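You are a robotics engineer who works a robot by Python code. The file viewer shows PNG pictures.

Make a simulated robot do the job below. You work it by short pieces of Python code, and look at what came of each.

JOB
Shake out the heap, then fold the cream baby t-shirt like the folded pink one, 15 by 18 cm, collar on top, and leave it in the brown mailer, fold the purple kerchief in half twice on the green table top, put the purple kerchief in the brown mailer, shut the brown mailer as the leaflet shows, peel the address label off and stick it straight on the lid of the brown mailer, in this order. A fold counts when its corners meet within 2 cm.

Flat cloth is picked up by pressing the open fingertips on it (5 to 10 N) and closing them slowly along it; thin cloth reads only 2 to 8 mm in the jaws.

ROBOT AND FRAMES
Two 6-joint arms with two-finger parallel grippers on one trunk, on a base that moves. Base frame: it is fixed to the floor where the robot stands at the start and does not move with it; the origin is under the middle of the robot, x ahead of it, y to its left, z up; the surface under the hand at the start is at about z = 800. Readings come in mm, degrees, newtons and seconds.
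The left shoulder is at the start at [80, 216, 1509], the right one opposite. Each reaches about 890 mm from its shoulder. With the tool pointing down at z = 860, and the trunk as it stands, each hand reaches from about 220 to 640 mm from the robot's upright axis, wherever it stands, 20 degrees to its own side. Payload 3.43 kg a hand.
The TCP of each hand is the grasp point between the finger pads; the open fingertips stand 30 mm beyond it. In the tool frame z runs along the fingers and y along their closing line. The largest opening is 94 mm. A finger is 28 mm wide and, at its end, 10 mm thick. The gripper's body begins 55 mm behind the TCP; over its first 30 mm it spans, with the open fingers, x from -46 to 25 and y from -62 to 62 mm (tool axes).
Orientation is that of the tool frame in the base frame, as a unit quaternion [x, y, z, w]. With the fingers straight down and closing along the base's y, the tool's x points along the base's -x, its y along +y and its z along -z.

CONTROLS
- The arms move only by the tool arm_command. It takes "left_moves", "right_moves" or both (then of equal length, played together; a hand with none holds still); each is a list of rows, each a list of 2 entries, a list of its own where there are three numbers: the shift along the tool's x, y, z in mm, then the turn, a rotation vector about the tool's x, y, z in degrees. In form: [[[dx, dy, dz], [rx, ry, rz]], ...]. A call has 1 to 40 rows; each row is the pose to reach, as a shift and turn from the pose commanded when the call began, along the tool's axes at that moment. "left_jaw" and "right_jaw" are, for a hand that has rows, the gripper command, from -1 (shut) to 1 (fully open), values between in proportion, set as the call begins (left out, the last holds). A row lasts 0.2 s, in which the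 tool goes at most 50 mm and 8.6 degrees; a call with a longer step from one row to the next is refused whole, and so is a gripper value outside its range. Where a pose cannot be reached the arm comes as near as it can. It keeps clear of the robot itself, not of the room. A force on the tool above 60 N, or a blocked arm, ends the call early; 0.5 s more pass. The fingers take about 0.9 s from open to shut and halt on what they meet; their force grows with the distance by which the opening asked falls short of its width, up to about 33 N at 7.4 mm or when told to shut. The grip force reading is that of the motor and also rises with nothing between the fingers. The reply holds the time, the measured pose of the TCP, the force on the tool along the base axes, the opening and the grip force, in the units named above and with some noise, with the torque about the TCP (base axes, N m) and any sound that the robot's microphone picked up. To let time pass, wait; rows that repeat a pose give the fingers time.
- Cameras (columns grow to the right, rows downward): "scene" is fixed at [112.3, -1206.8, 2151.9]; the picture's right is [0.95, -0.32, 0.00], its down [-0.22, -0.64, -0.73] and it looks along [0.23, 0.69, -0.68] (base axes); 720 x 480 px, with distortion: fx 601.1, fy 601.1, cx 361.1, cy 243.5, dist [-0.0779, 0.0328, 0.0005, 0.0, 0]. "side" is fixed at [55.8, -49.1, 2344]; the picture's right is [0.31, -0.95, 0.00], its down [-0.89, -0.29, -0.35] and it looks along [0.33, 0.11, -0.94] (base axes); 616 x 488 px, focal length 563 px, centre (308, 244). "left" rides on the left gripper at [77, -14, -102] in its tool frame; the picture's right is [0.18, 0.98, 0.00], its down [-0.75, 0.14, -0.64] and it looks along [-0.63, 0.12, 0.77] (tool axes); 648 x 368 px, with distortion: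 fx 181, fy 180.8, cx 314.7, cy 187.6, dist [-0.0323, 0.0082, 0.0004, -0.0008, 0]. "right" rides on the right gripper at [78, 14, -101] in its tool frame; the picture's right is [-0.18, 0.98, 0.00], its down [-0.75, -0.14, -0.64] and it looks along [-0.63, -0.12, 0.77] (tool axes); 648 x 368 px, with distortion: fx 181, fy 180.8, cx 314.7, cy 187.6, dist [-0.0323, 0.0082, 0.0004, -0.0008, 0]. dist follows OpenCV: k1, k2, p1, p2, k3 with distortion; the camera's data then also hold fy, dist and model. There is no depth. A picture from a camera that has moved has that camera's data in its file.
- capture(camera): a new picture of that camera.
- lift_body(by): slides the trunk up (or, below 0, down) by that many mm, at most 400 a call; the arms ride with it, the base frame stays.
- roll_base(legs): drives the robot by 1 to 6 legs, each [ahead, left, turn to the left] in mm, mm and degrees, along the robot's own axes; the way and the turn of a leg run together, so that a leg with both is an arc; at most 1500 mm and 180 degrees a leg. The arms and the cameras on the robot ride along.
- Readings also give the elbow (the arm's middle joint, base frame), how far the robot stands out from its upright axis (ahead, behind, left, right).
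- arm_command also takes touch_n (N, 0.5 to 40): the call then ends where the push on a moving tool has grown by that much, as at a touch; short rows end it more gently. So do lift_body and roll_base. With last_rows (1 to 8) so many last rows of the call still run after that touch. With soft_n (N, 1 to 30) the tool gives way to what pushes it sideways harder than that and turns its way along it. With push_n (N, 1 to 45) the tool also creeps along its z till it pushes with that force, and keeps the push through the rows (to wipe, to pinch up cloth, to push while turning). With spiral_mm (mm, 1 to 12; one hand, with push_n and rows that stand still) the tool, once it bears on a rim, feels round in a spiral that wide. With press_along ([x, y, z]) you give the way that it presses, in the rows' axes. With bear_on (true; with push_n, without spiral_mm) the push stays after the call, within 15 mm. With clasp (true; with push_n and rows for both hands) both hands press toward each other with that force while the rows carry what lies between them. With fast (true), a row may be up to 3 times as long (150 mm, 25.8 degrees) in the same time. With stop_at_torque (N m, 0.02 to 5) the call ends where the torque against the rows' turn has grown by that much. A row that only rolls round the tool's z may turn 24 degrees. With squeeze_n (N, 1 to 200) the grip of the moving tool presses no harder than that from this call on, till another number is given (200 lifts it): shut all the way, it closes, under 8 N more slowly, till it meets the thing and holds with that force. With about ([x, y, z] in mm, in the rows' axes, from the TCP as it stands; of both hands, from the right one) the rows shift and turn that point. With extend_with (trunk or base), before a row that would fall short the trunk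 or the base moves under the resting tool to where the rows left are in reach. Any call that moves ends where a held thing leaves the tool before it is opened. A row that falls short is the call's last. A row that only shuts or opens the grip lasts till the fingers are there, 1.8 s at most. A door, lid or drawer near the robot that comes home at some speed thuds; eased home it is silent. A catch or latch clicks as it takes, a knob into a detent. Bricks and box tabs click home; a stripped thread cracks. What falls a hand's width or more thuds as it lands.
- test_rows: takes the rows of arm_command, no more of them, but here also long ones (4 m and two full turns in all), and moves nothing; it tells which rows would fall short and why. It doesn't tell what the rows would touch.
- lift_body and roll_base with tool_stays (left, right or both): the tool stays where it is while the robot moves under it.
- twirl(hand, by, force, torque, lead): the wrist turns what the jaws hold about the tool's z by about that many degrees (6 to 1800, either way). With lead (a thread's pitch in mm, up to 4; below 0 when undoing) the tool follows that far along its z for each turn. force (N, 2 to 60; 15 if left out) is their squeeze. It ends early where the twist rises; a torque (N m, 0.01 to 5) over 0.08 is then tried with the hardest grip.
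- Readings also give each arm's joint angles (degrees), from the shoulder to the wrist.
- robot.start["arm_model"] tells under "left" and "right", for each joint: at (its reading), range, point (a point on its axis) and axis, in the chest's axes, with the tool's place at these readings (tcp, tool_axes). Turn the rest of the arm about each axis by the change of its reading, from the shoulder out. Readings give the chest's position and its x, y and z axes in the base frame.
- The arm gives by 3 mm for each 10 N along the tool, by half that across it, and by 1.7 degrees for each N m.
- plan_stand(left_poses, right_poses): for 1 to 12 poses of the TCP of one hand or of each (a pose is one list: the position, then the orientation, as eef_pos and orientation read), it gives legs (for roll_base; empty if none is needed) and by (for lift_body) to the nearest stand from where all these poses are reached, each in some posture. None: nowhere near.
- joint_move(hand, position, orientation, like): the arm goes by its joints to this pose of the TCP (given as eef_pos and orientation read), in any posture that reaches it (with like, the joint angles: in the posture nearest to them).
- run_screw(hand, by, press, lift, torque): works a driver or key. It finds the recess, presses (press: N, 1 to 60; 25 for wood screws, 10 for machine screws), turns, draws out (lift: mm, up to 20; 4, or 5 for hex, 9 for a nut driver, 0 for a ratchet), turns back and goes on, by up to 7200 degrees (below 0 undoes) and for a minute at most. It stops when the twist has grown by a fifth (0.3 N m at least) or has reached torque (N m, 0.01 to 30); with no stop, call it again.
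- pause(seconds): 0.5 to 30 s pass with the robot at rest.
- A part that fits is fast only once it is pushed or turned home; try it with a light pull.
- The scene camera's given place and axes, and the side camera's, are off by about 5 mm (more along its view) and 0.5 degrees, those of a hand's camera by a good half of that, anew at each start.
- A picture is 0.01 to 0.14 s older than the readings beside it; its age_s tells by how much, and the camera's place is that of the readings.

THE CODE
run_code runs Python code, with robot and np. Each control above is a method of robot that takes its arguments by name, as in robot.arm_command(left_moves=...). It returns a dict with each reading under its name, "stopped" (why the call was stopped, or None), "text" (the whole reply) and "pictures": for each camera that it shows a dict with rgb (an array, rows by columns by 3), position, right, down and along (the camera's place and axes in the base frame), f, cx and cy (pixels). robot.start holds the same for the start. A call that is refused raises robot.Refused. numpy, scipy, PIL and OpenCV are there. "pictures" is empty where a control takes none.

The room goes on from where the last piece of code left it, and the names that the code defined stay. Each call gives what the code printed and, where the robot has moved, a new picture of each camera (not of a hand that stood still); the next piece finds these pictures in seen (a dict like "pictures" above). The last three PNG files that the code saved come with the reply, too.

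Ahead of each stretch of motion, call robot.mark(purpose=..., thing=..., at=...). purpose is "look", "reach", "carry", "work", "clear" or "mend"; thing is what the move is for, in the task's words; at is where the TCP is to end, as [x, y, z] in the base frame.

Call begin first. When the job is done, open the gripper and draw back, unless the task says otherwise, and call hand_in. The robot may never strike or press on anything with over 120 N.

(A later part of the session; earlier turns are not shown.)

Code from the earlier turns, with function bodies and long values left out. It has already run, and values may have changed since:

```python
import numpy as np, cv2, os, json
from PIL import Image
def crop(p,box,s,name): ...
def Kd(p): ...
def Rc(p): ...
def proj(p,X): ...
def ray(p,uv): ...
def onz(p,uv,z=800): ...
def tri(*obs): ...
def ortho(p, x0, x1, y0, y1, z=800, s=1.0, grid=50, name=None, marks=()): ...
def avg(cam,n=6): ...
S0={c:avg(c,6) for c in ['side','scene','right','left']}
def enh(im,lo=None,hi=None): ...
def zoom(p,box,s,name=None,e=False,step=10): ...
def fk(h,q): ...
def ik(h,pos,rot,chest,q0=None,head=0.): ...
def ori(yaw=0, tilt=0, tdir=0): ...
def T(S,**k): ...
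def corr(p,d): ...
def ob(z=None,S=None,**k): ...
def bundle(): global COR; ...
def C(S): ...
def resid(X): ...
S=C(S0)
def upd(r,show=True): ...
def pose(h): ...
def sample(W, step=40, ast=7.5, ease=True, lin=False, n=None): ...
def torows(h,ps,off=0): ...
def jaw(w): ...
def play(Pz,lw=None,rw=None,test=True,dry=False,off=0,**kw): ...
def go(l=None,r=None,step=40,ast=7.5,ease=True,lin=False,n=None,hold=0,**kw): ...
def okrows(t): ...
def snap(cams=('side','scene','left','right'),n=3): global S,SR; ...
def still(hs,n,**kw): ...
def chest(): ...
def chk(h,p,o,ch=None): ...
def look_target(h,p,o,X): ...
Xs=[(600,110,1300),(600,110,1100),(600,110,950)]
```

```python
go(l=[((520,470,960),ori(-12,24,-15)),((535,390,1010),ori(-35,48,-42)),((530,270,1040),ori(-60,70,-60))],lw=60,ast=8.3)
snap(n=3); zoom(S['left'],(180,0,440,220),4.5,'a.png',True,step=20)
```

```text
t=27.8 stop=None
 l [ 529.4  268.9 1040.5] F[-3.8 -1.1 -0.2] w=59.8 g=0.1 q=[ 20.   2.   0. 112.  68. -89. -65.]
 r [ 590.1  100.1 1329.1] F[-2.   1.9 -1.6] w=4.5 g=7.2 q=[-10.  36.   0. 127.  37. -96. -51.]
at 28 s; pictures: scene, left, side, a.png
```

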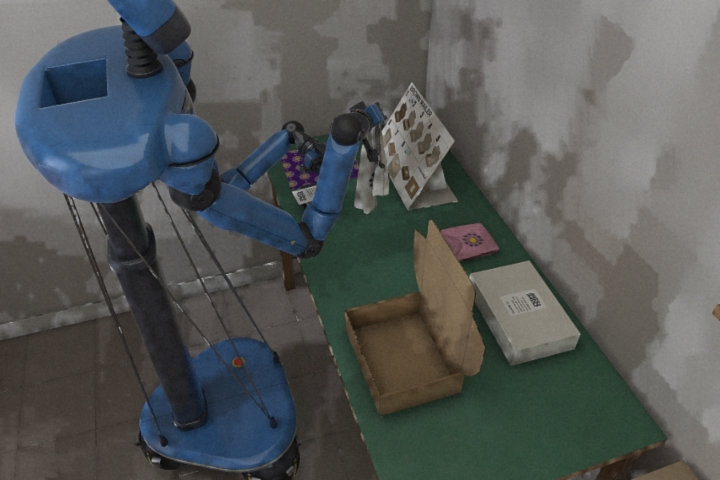

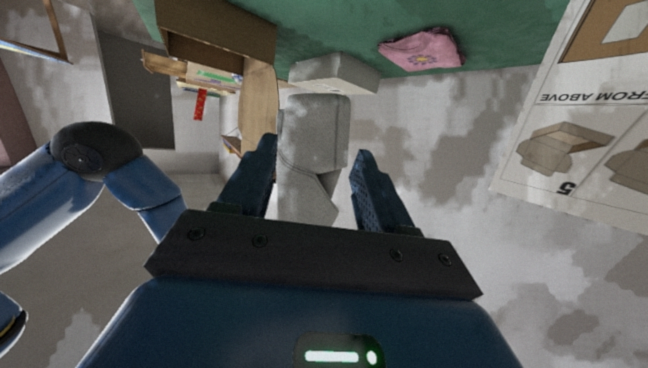

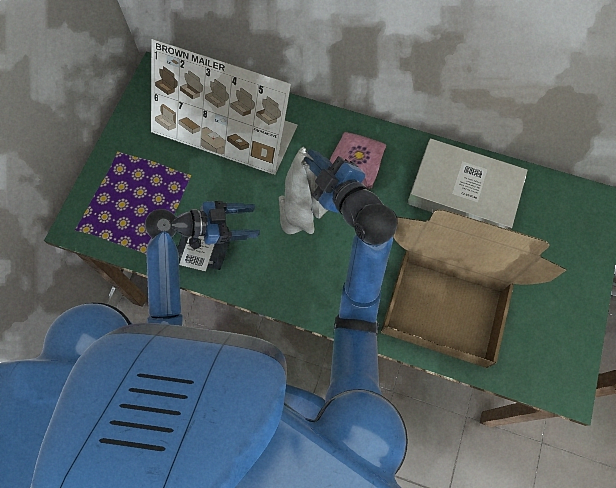

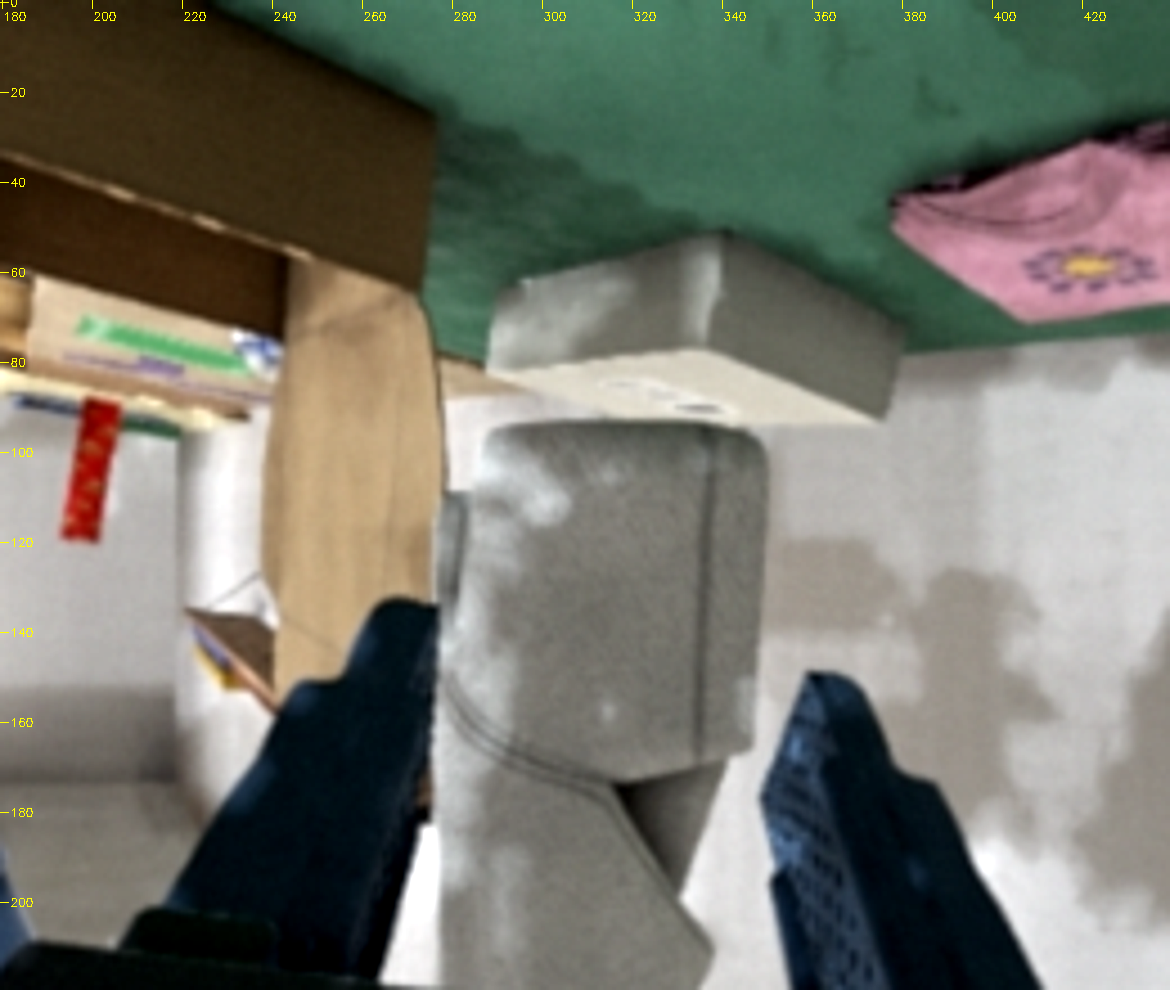

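```python
def epi(pa,uv,pb,d0=60,d1=400):
    v=ray(pa,np.array(uv,float)); ds=np.arange(d0,d1,20.); X=pa['position']+ds[:,None]*v
    return X,proj(pb,X)
def showepi(ca,uvs,cb,box,s,name,d0=100,d1=400):
    im=zoom(S[cb],box,s,None,True)
    cols=[(255,0,0),(0,255,255),(255,0,255),(255,255,0),(0,255,0),(255,128,0)]
    for uv,col in zip(uvs,cols):
        X,U=epi(S[ca],uv,S[cb],d0,d1)
        for k,(x,u) in enumerate(zip(X,U)):
            if np.isfinite(u).all():
                c=(int((u[0]+.5-box[0])*s),int((u[1]+.5-box[1])*s)); cv2.circle(im,c,2,col,-1); cv2.putText(im,str(d0+20*k),(c[0]+2,c[1]-2),0,.3,col,1)
    Image.fromarray(im).save(name)
uvs=[(348,98),(346,166),(318,95),(288,98),(279,109),(317,173)]
showepi('left',uvs,'side',(260,140,350,250),10,'a.png',160,360)
showepi('left',uvs,'scene',(340,140,410,225),12,'b.png',160,360)
for uv in uvs: print(uv,[(d,(S['left']['position']+d*ray(S['left'],np.array(uv,float))).round().tolist()) for d in(200,220,240,260)])
```

```text
(348, 98) [(200, [594.0, 213.0, 976.0]), (220, [607.0, 198.0, 973.0]), (240, [621.0, 184.0, 970.0]), (260, [634.0, 169.0, 967.0])]
(346, 166) [(200, [603.0, 223.0, 1042.0]), (220, [617.0, 209.0, 1046.0]), (240, [631.0, 196.0, 1050.0]), (260, [645.0, 182.0, 1054.0])]
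(318, 95) [(200, [571.0, 195.0, 978.0]), (220, [582.0, 178.0, 975.0]), (240, [593.0, 162.0, 973.0]), (260, [603.0, 145.0, 970.0])]
(288, 98) [(200, [546.0, 180.0, 986.0]), (220, [554.0, 162.0, 984.0]), (240, [563.0, 144.0, 982.0]), (260, [571.0, 126.0, 980.0])]
(279, 109) [(200, [539.0, 176.0, 997.0]), (220, [547.0, 158.0, 997.0]), (240, [555.0, 140.0, 996.0]), (260, [563.0, 121.0, 995.0])]
(317, 173) [(200, [578.0, 206.0, 1056.0]), (220, [590.0, 190.0, 1061.0]), (240, [602.0, 175.0, 1066.0]), (260, [613.0, 159.0, 1071.0])]
at 28 s; pictures: a.png, b.png
```

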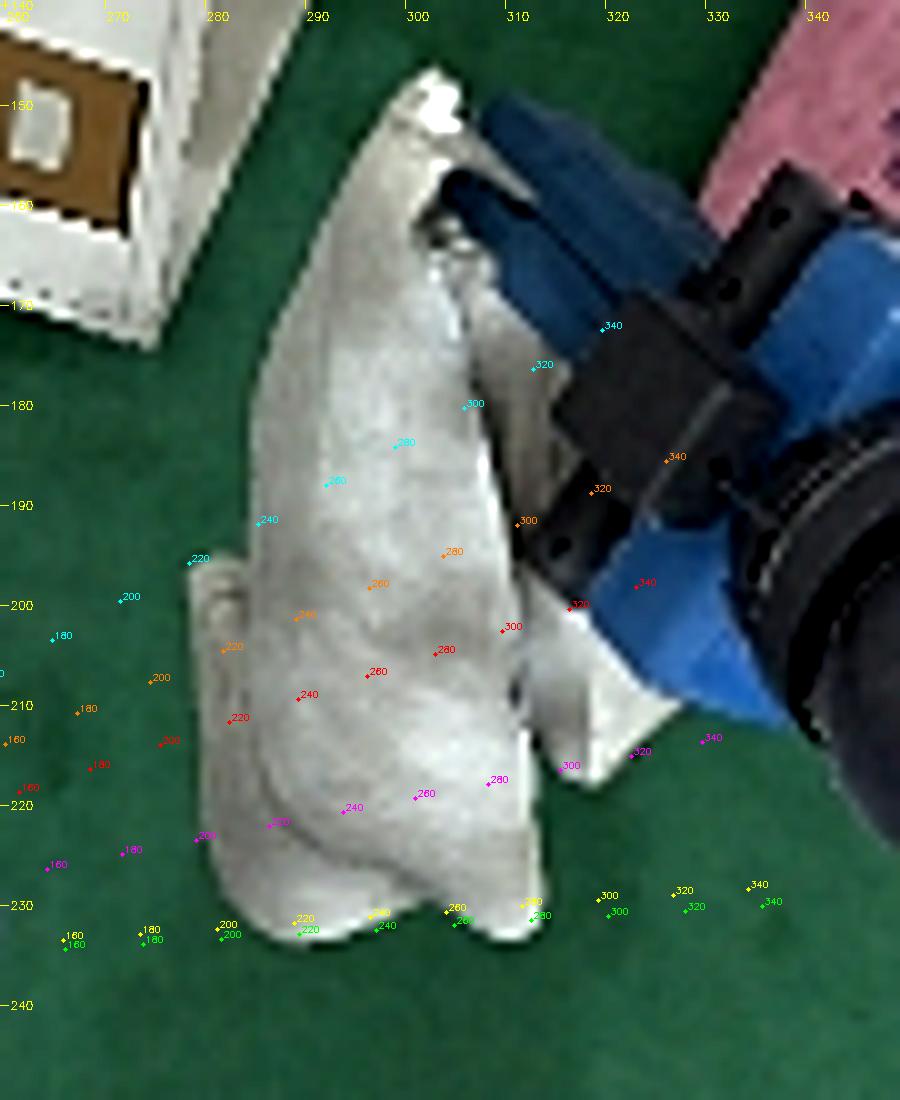

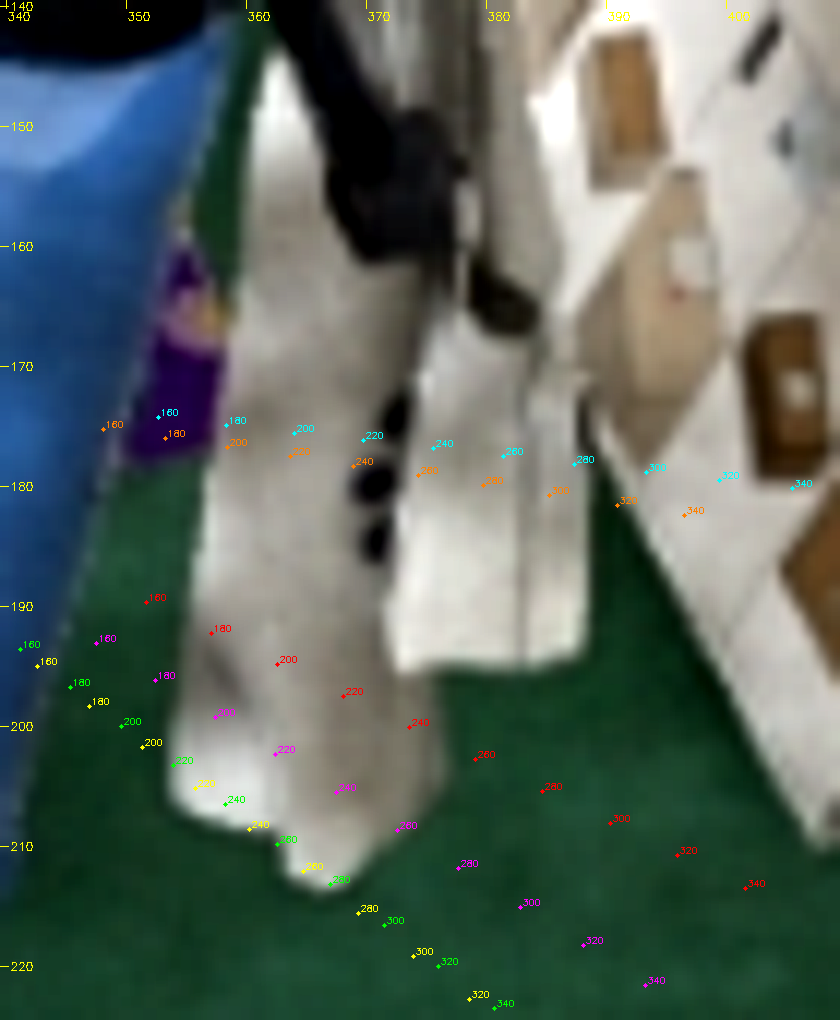

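```python
robot.mark(purpose='carry',thing='cream baby t-shirt',at=[425,95,860])
go(l=[((550,310,1030),ori(-60,55,-50)),((570,320,1010),ori(-65,40,-35)),((590,320,990),ori(-70,30,-20)),((600,320,975),ori(-75,22,-5))],
   r=[((670,85,1220),ori(90,65,45)),((660,85,1120),ori(90,55,45)),((540,90,960),ori(90,40,45)),((425,95,860),ori(90,22,45))],step=38)
snap(n=3); ortho(S['side'],340,820,-130,370,z=805,s=2.2,name='a.png'); zoom(S['scene'],(310,170,440,300),8,'b.png',True)
```

```text
t=31.7 stop=None
 l [599.3 320.3 975.1] F[-0.4 -1.6 -1.1] w=59.8 g=0.0 q=[  2.  15.   0. 105.   3. -98. -76.]
 r [423.3  96.  860.3] F[-1.3  0.5  0.2] w=4.5 g=8.1 q=[-30.  -7.   0. 110.   6. -82. -59.]
at 32 s; pictures: scene, right, left, side, a.png, b.png
```

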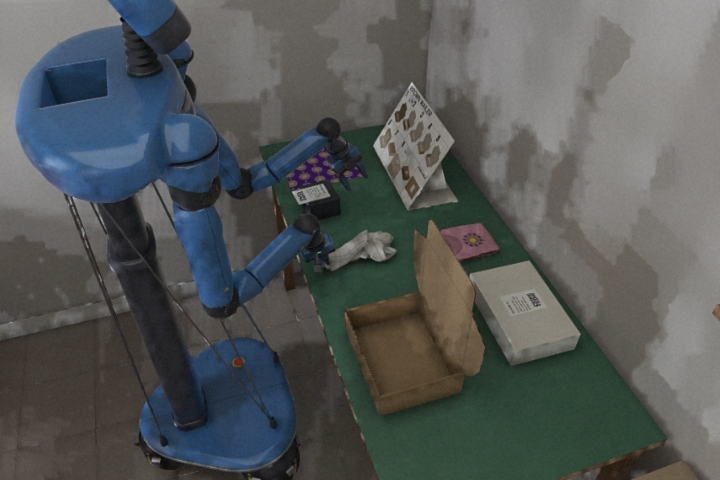

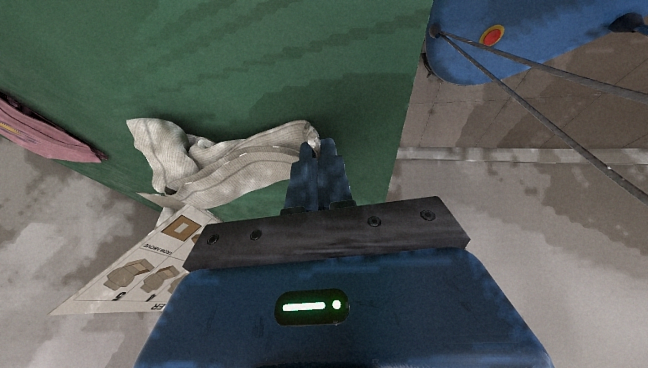

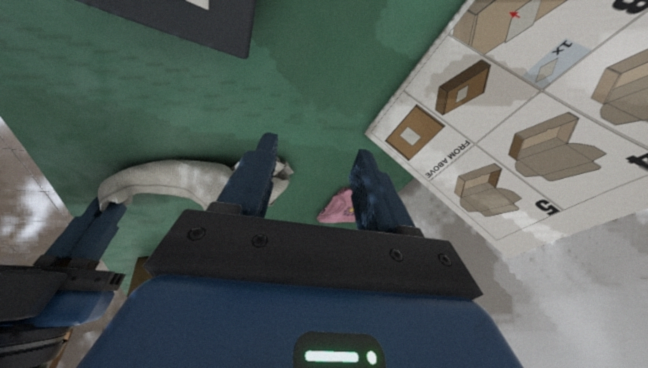

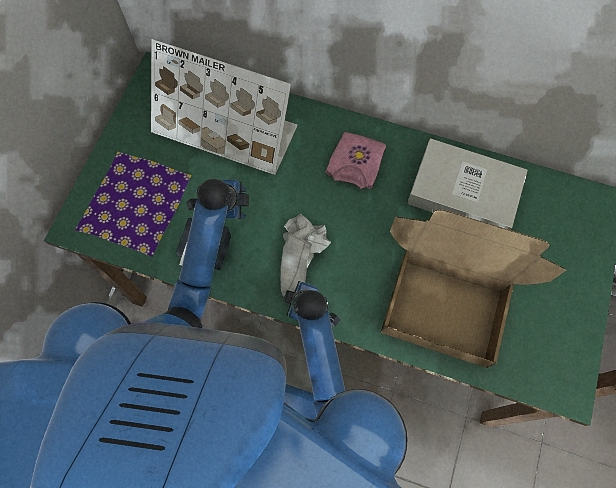

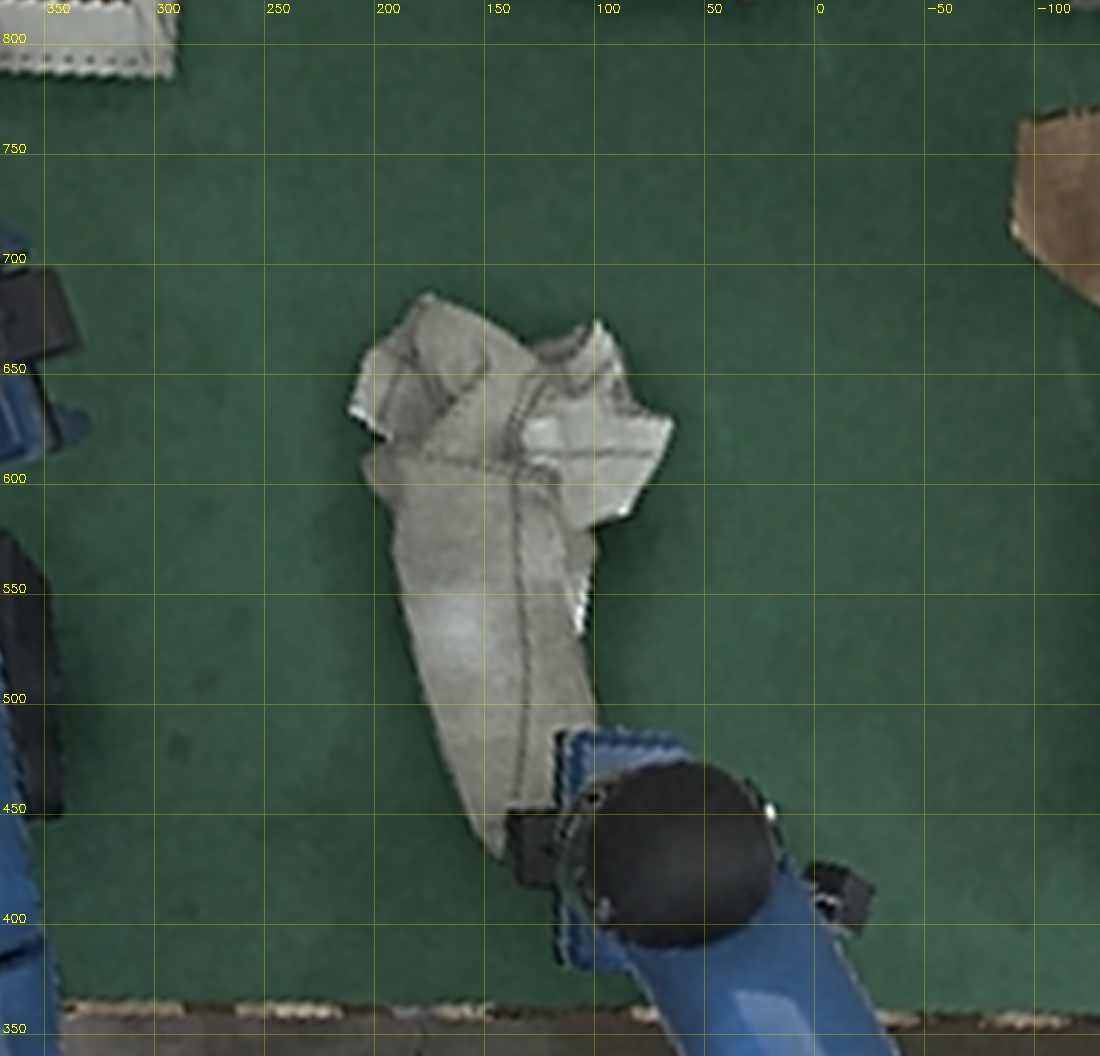

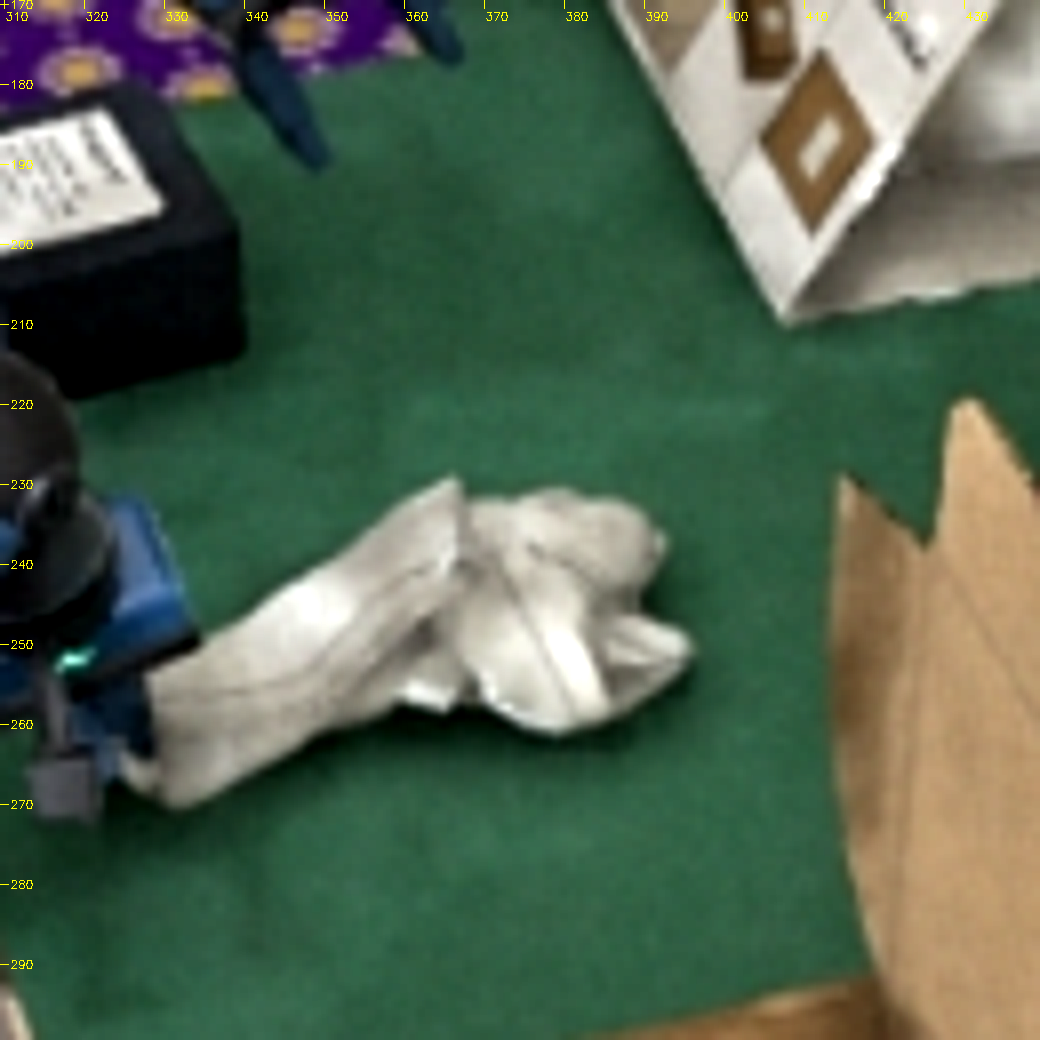

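```python
zoom(S['right'],(115,100,335,225),6,'a.png',True); zoom(S['side'],(270,205,340,300),11,'b.png',True,step=5); zoom(S['scene'],(345,222,402,268),17,'c.png',True,step=5)
```

```text
at 32 s; pictures: a.png, b.png, c.png
```

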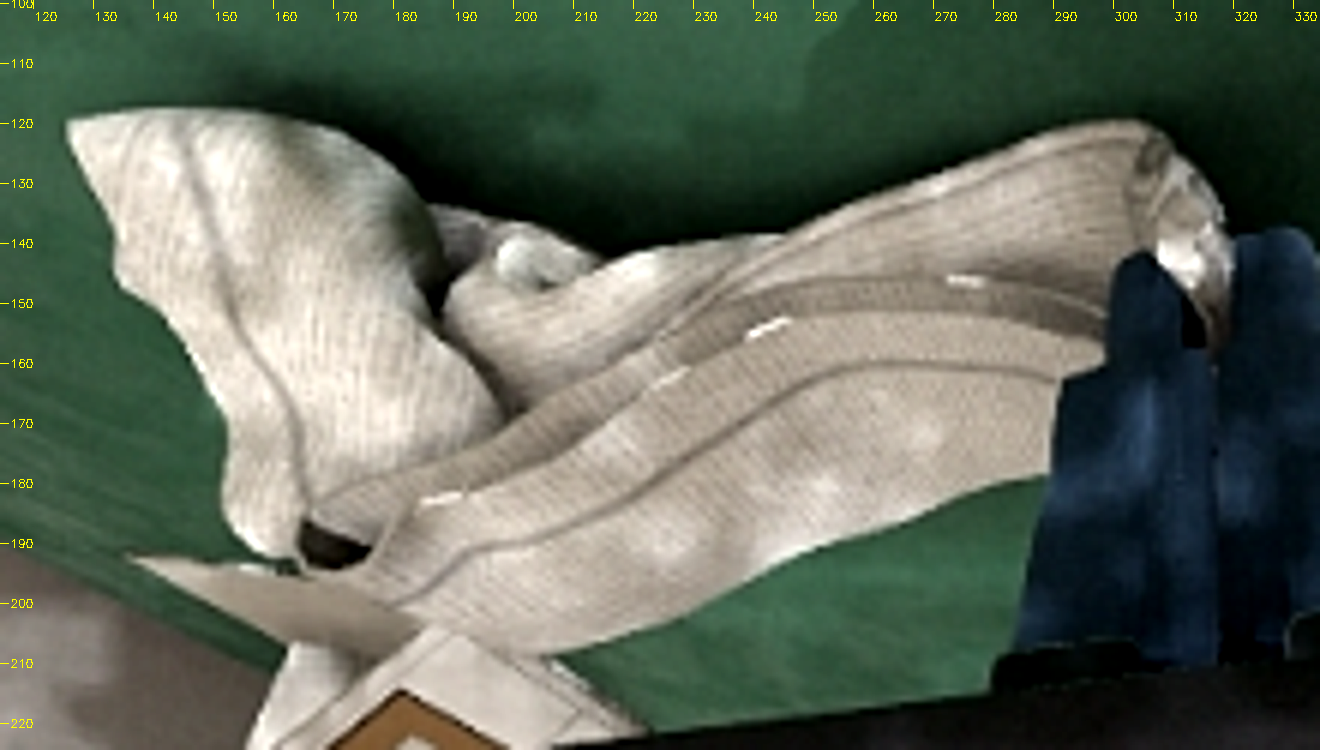

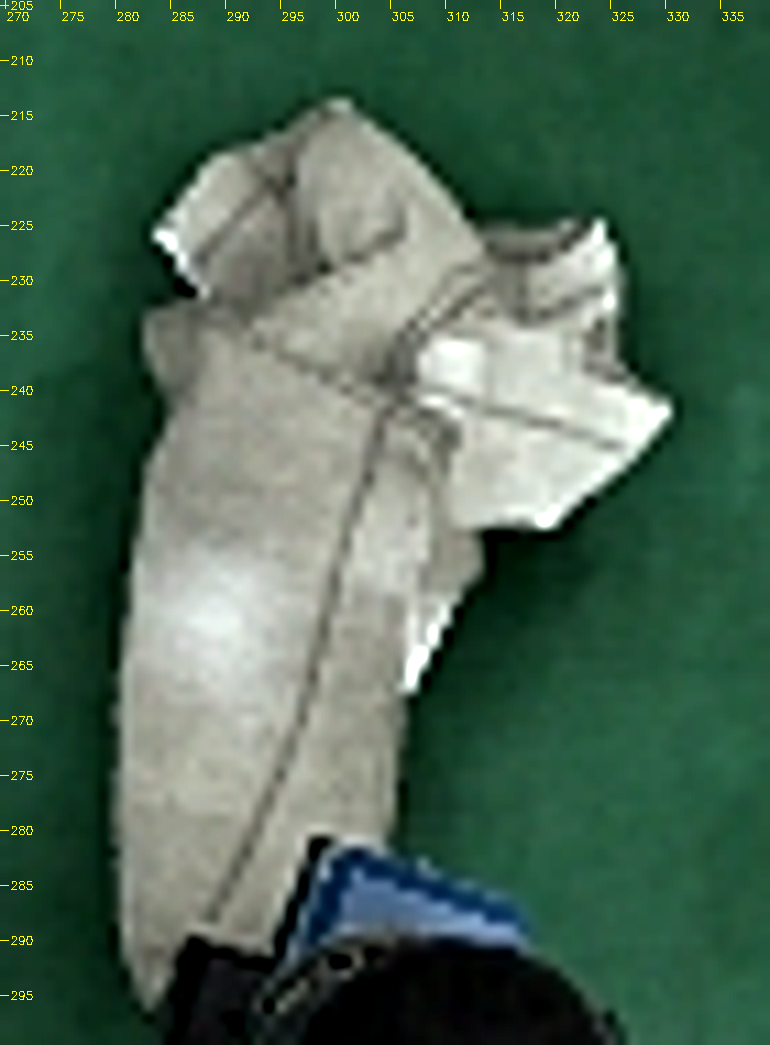

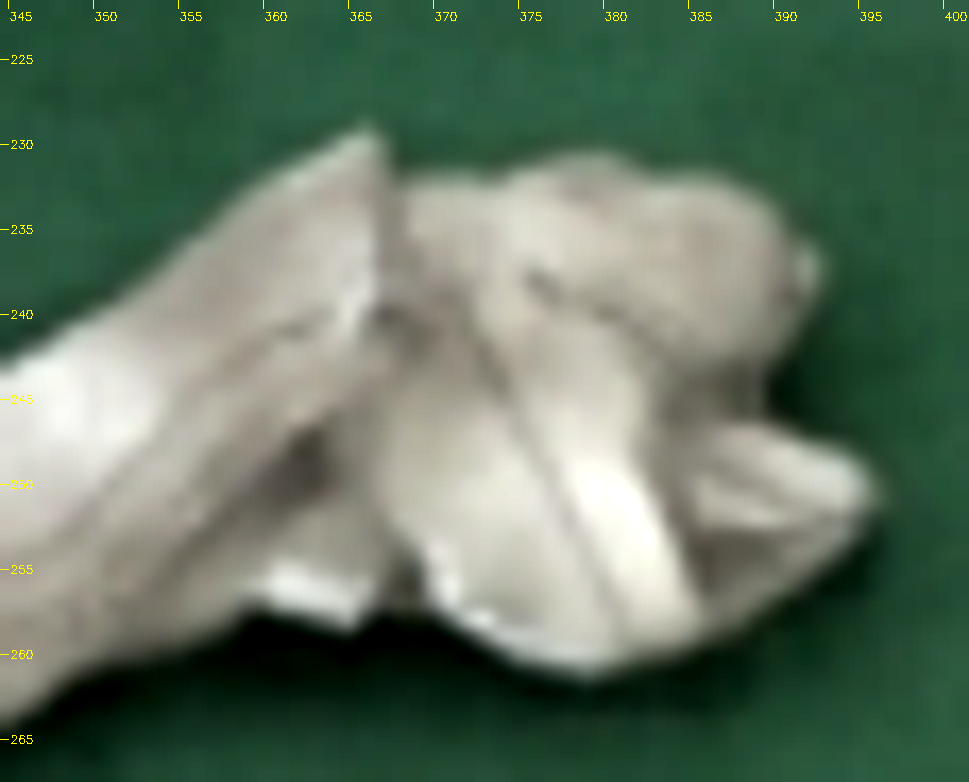

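```python
for nm,k in dict(K1=dict(side=(330.5,241.5),scene=(386,259),right=(125.5,120)),K2=dict(side=(307,236),scene=(374,238),right=(153,188)),
  Kline=dict(side=(326,245.3),scene=(381.5,260.3),right=(144,117.5)),Kb=dict(side=(319,252),scene=(370,255),right=(185,135)),
  hemline=dict(side=(304.5,241),scene=(365,239),right=(180,200)),top=dict(side=(290,233),scene=(366,229),right=(135,192)),
  L1=dict(side=(283.5,226),scene=(378,230.5)),L2=dict(side=(300,214),scene=(393,237)),neck=dict(side=(324,224.5),scene=(396,250.5)),
  tip=dict(side=(306.5,267),scene=(358.5,256),right=(215,143)),tip2=dict(side=(313,255),scene=(365,258),right=(198,142))).items():
    print(nm,T(S,**k))
zoom(S['left'],(85,135,305,225),6,'a.png',True)
```

```text
K1 (array([620.8,  61.4, 825.9]), [0.7, 0.4, 2.7])
K2 (array([602. , 119.7, 871.3]), [2.9, 0.7, 10.4])
Kline (array([609.1,  68.7, 816.8]), [1.5, 0.5, 5.9])
Kb (array([578. ,  88.4, 823.5]), [1.6, 1.9, 5.3])
hemline (array([577.1, 126.3, 874.3]), [2.0, 2.2, 2.6])
top (array([593.2, 141. , 888. ]), [11.8, 4.0, 46.3])
L1 (array([639.6, 210.5, 810. ]), [2.8, 2.4])
L2 (array([688.3, 178. , 798.2]), [0.4, 0.3])
neck (array([669.4,  98.1, 814.5]), [0.4, 0.3])
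tip (array([536.6, 101.2, 823. ]), [3.4, 1.9, 7.0])
tip2 (array([565.9,  97.8, 817.6]), [1.3, 1.5, 1.7])
at 32 s; pictures: a.png
```

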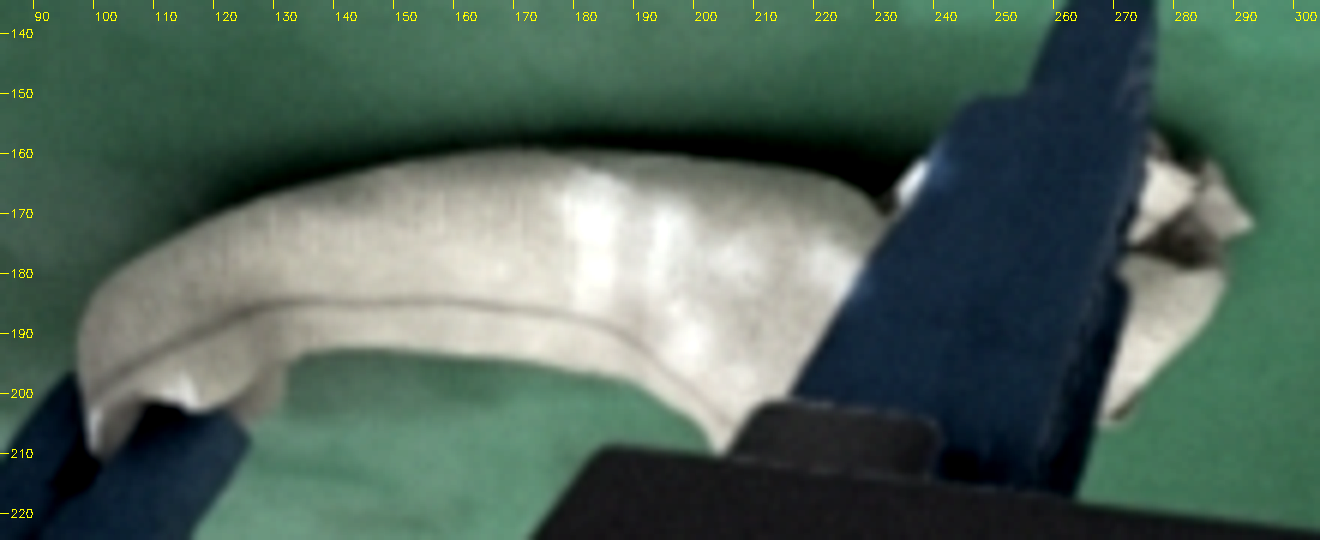

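```python
robot.mark(purpose='clear',thing='cream baby t-shirt',at=[425,95,860])
still(['right'],2,rw=70)
robot.mark(purpose='reach',thing='sleeves of the cream baby t-shirt',at=[600,50,935])
go(l=[((610,300,965),ori(-60,20,-5)),((625,260,950),ori(-40,15,-5)),((645,215,935),ori(-20,12,-10))],
   r=[((420,75,915),ori(80,22,35)),((500,50,950),ori(50,16,25)),((600,50,935),ori(10,10,25))],lw=70,ast=8.3)
snap(n=3); zoom(S['left'],(210,60,420,230),5.5,'a.png',True); zoom(S['right'],(230,40,440,220),5.5,'b.png',True)
```

```text
t=33.1 stop=None
 l [599.9 320.6 974.5] F[-0.8 -1.2  0.2] w=59.8 g=0.2 q=[  2.  15.   0. 105.   3. -98. -76.]
 r [424.1  96.1 860.2] F[-2.4  0.6  0.5] w=69.6 g=0.0 q=[-30.  -6.   0. 110.   6. -82. -60.]
t=36.0 stop=None
 l [646.  215.4 935.3] F[-0.8 -2.3  0.9] w=70.0 g=0.0 q=[-10.  27.   0.  81.  -0. -96. -10.]
 r [599.3  48.4 936.1] F[-0.9 -0.1  0.4] w=69.6 g=0.1 q=[ -18.   24.    0.   87.    1. -100.    8.]
at 36 s; pictures: scene, right, left, side, a.png, b.png
```

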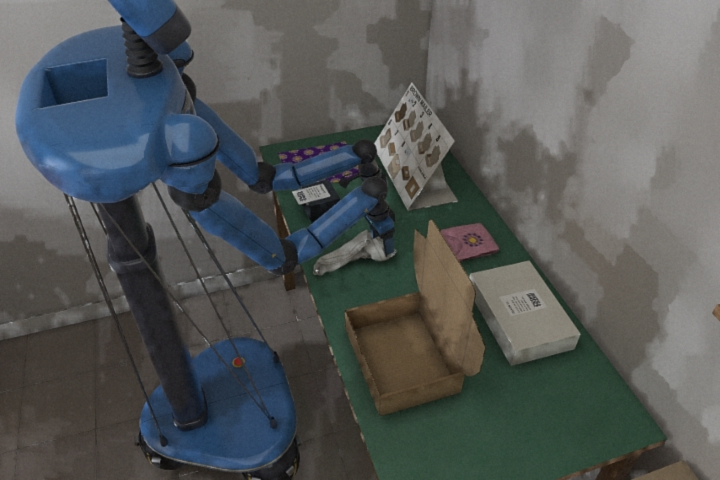

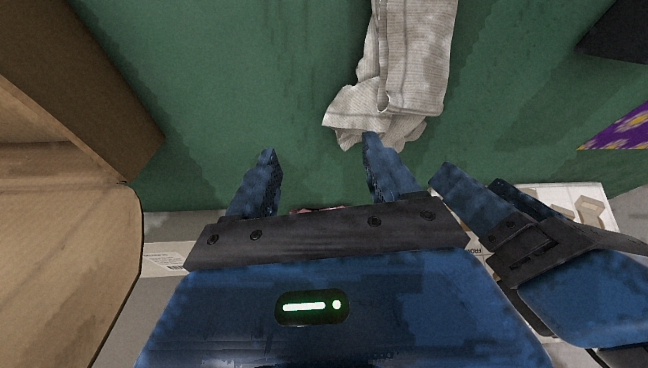

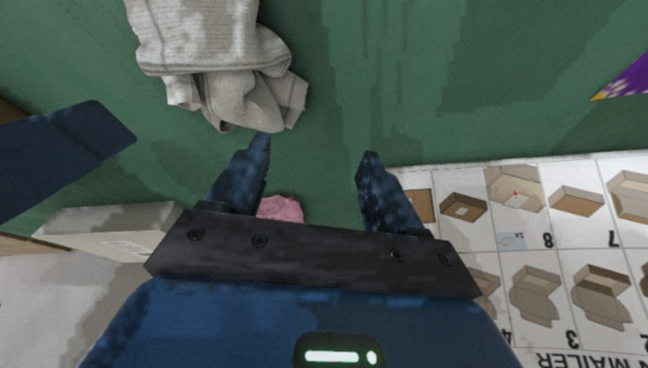

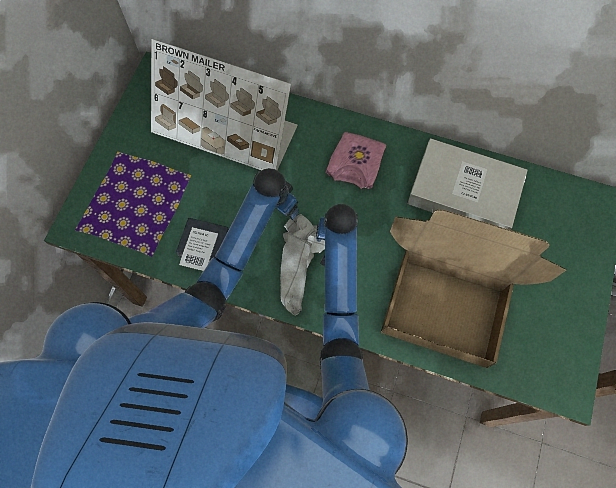

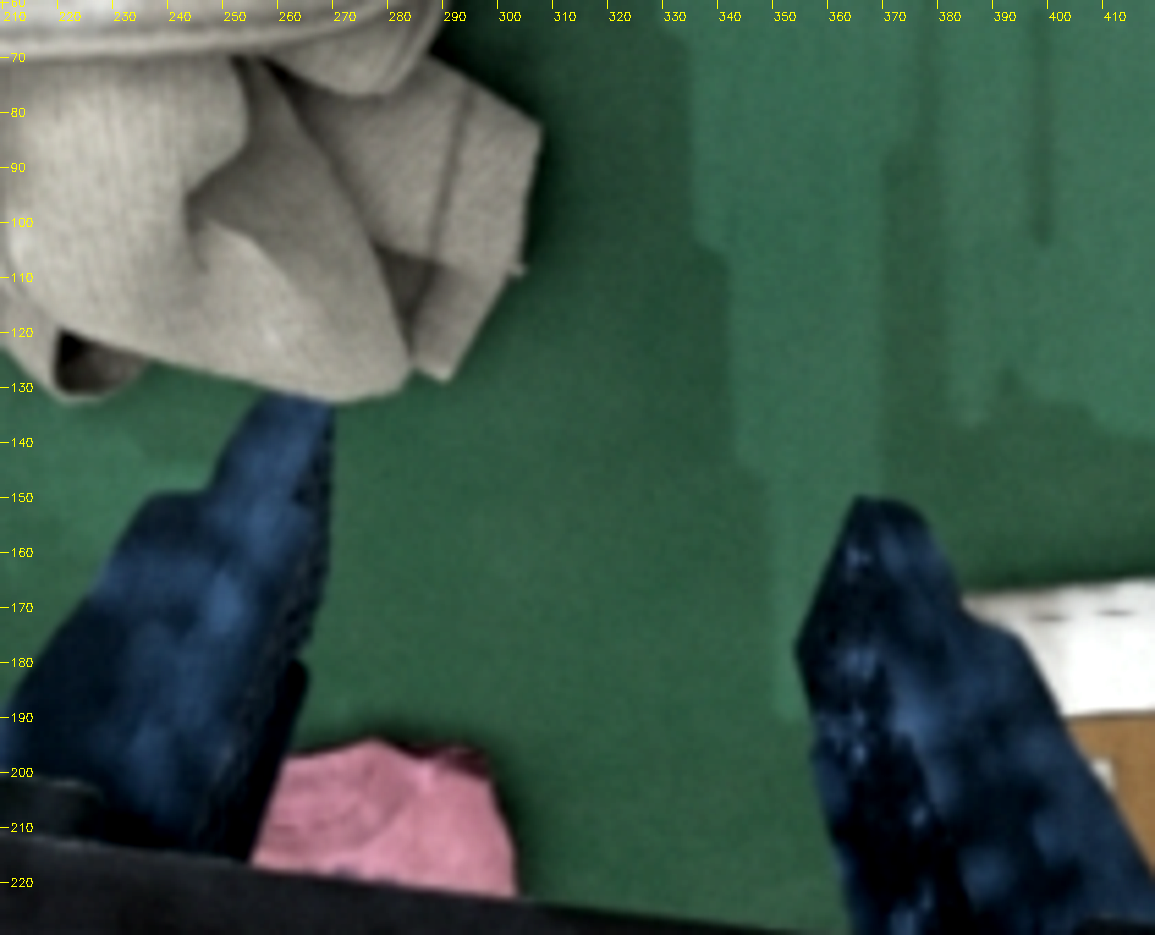

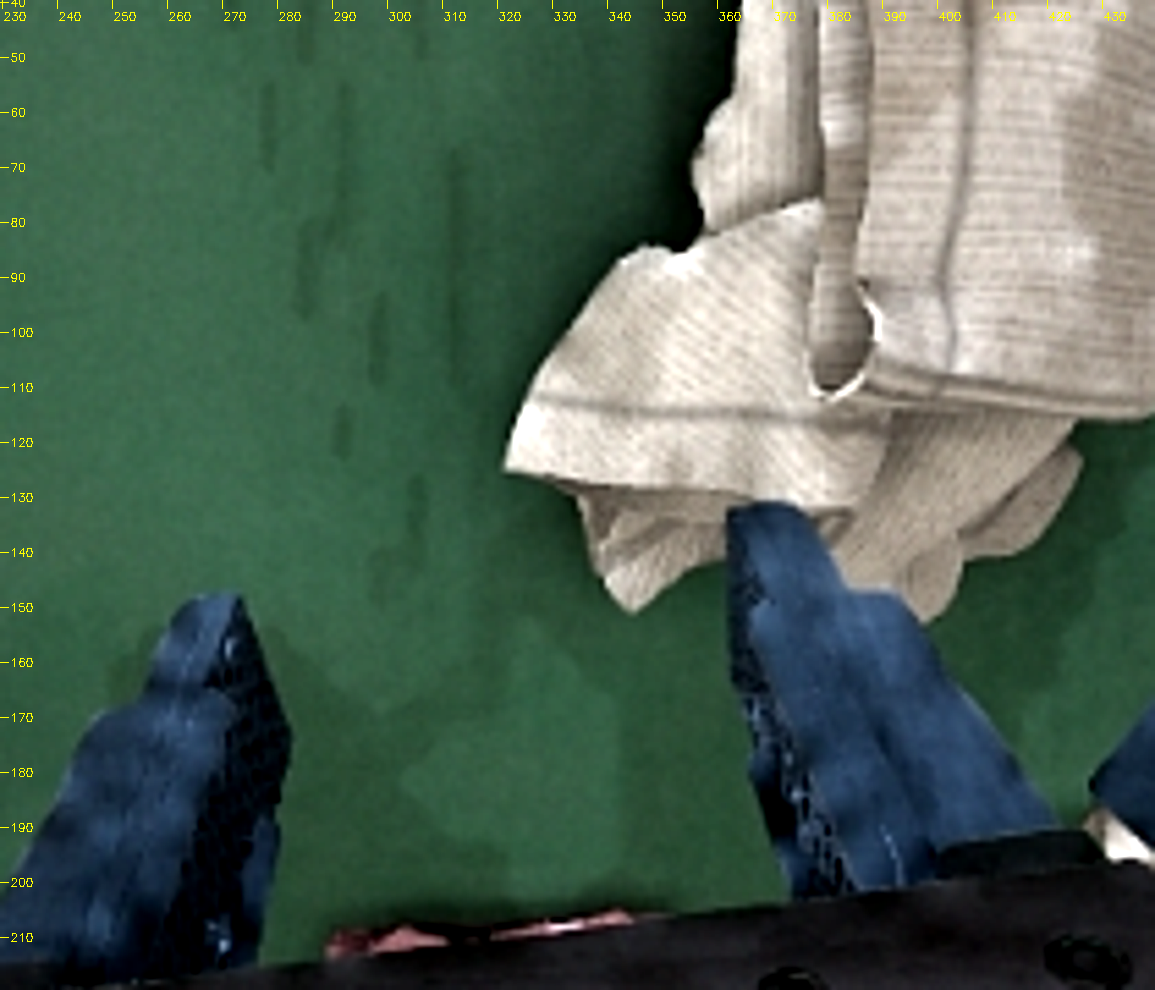

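```python
Image.fromarray(np.hstack([ortho(S['left'],540,720,40,240,z=804,s=3.4,grid=20),ortho(S['right'],540,720,40,240,z=825,s=3.4,grid=20)])).save('a.png')
print('L1',T(S,left=(308,82),right=(426,123)),T(S,left=(308,82),side=(283.5,226)))
print('L2',onz(S['left'],(291,128),803).round(),onz(S['left'],(305,109),803).round())
zoom(S['left'],(110,10,320,140),6,'b.png',True)
```

```text
L1 (array([634.1, 210.9, 810.2]), [0.3, 0.2]) (array([633.2, 210.8, 807.8]), [1.5, 0.5])
L2 [689. 177. 803.] [666. 201. 803.]
at 36 s; pictures: a.png, b.png
```

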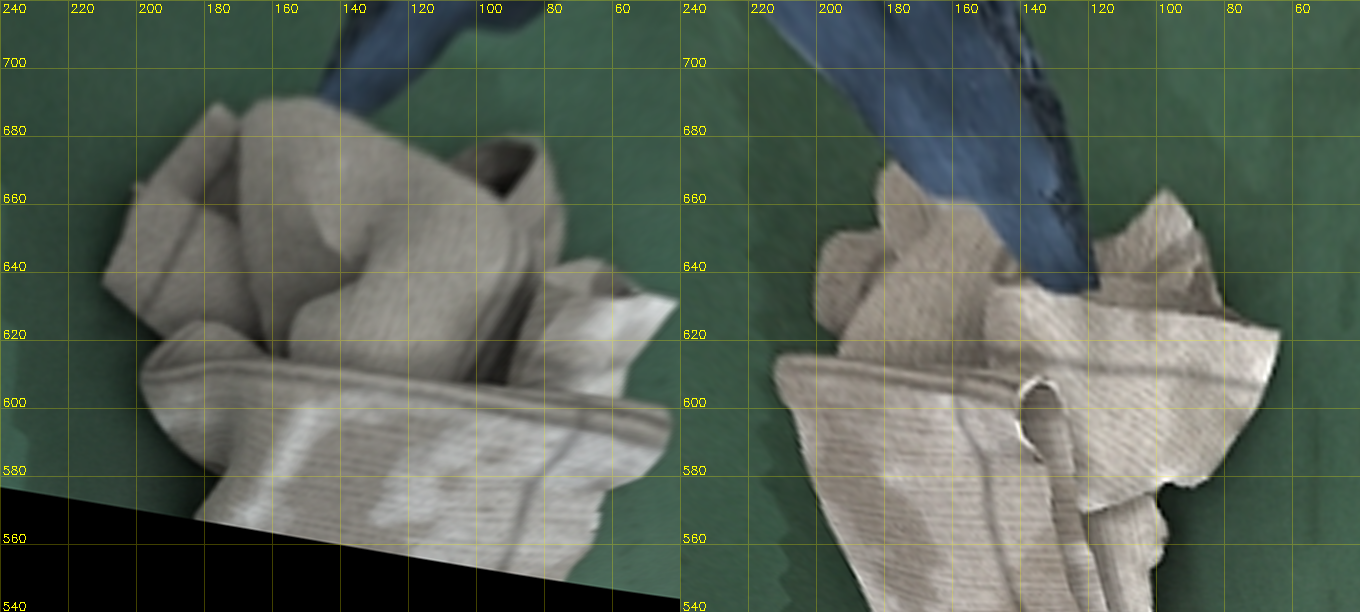

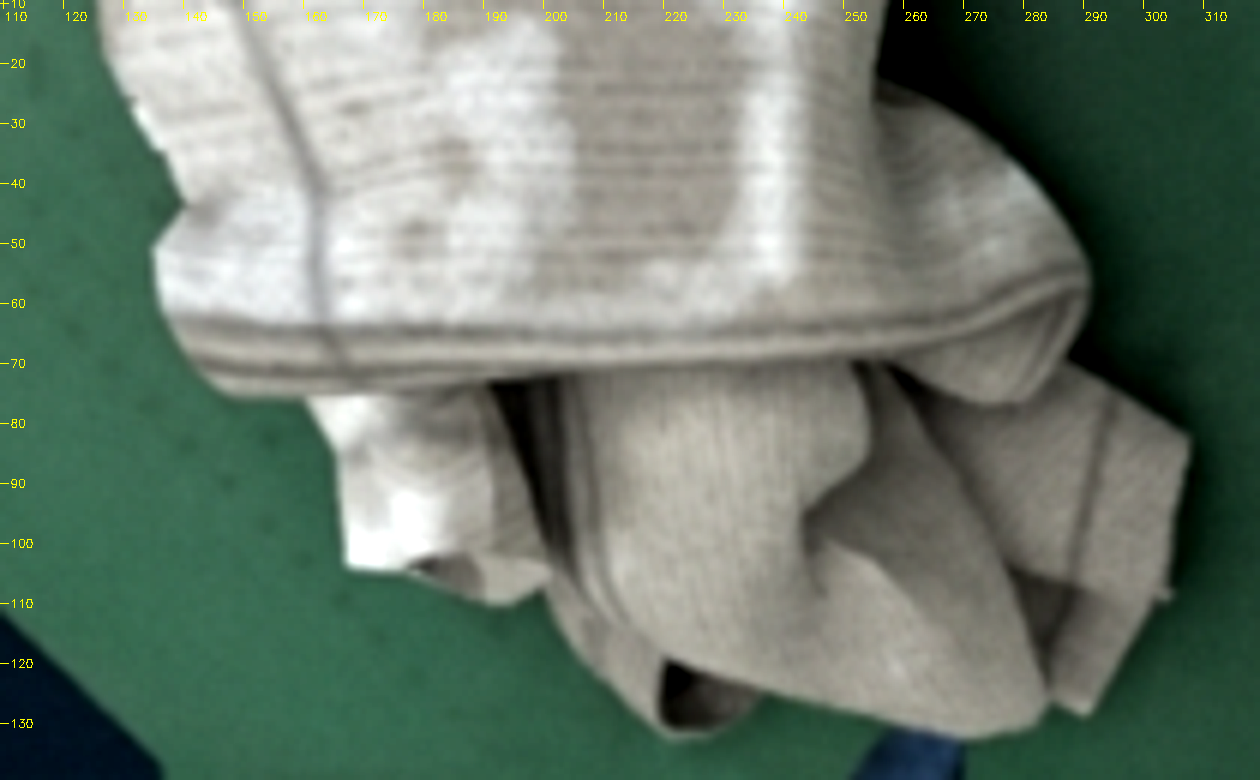

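```python
robot.mark(purpose='reach',thing='sleeves of the cream baby t-shirt',at=[611,65,834])
go(l=[((650,235,925),ori(-70,8,-40)),((657,215,905),ori(-122,5,-122))],
   r=[((609,62,895),ori(3,9,70)),((611,64,843),ori(0,9,90))],rw=40,lw=46,ast=8.4)
still(['right'],3,push_n=6)
snap(('left','right'),2); zoom(S['right'],(230,60,440,220),5.5,'a.png',True); zoom(S['left'],(210,60,420,230),5.5,'b.png',True)
```

```text
t=39.2 stop=None
 l [656.5 214.6 904.9] F[-2.4 -1.8  1.3] w=45.8 g=0.0 q=[  -9.   38.    0.   57.    4.  -97. -113.]
 r [610.8  64.2 842.9] F[-1.1 -0.1  0.9] w=39.9 g=0.0 q=[-16.  30.   0.  60.   9. -87.  16.]
t=40.3 stop=None
 l [656.3 214.7 904.7] F[-2.4 -1.8  1.4] w=45.8 g=0.1 q=[  -9.   38.    0.   57.    4.  -97. -113.]
 r [610.7  65.4 837.1] F[-1.7  0.   0.1] w=39.9 g=0.0 q=[-16.  30.   0.  58.   9. -86.  16.]
at 40 s; pictures: scene, right, left, side, a.png, b.png
```

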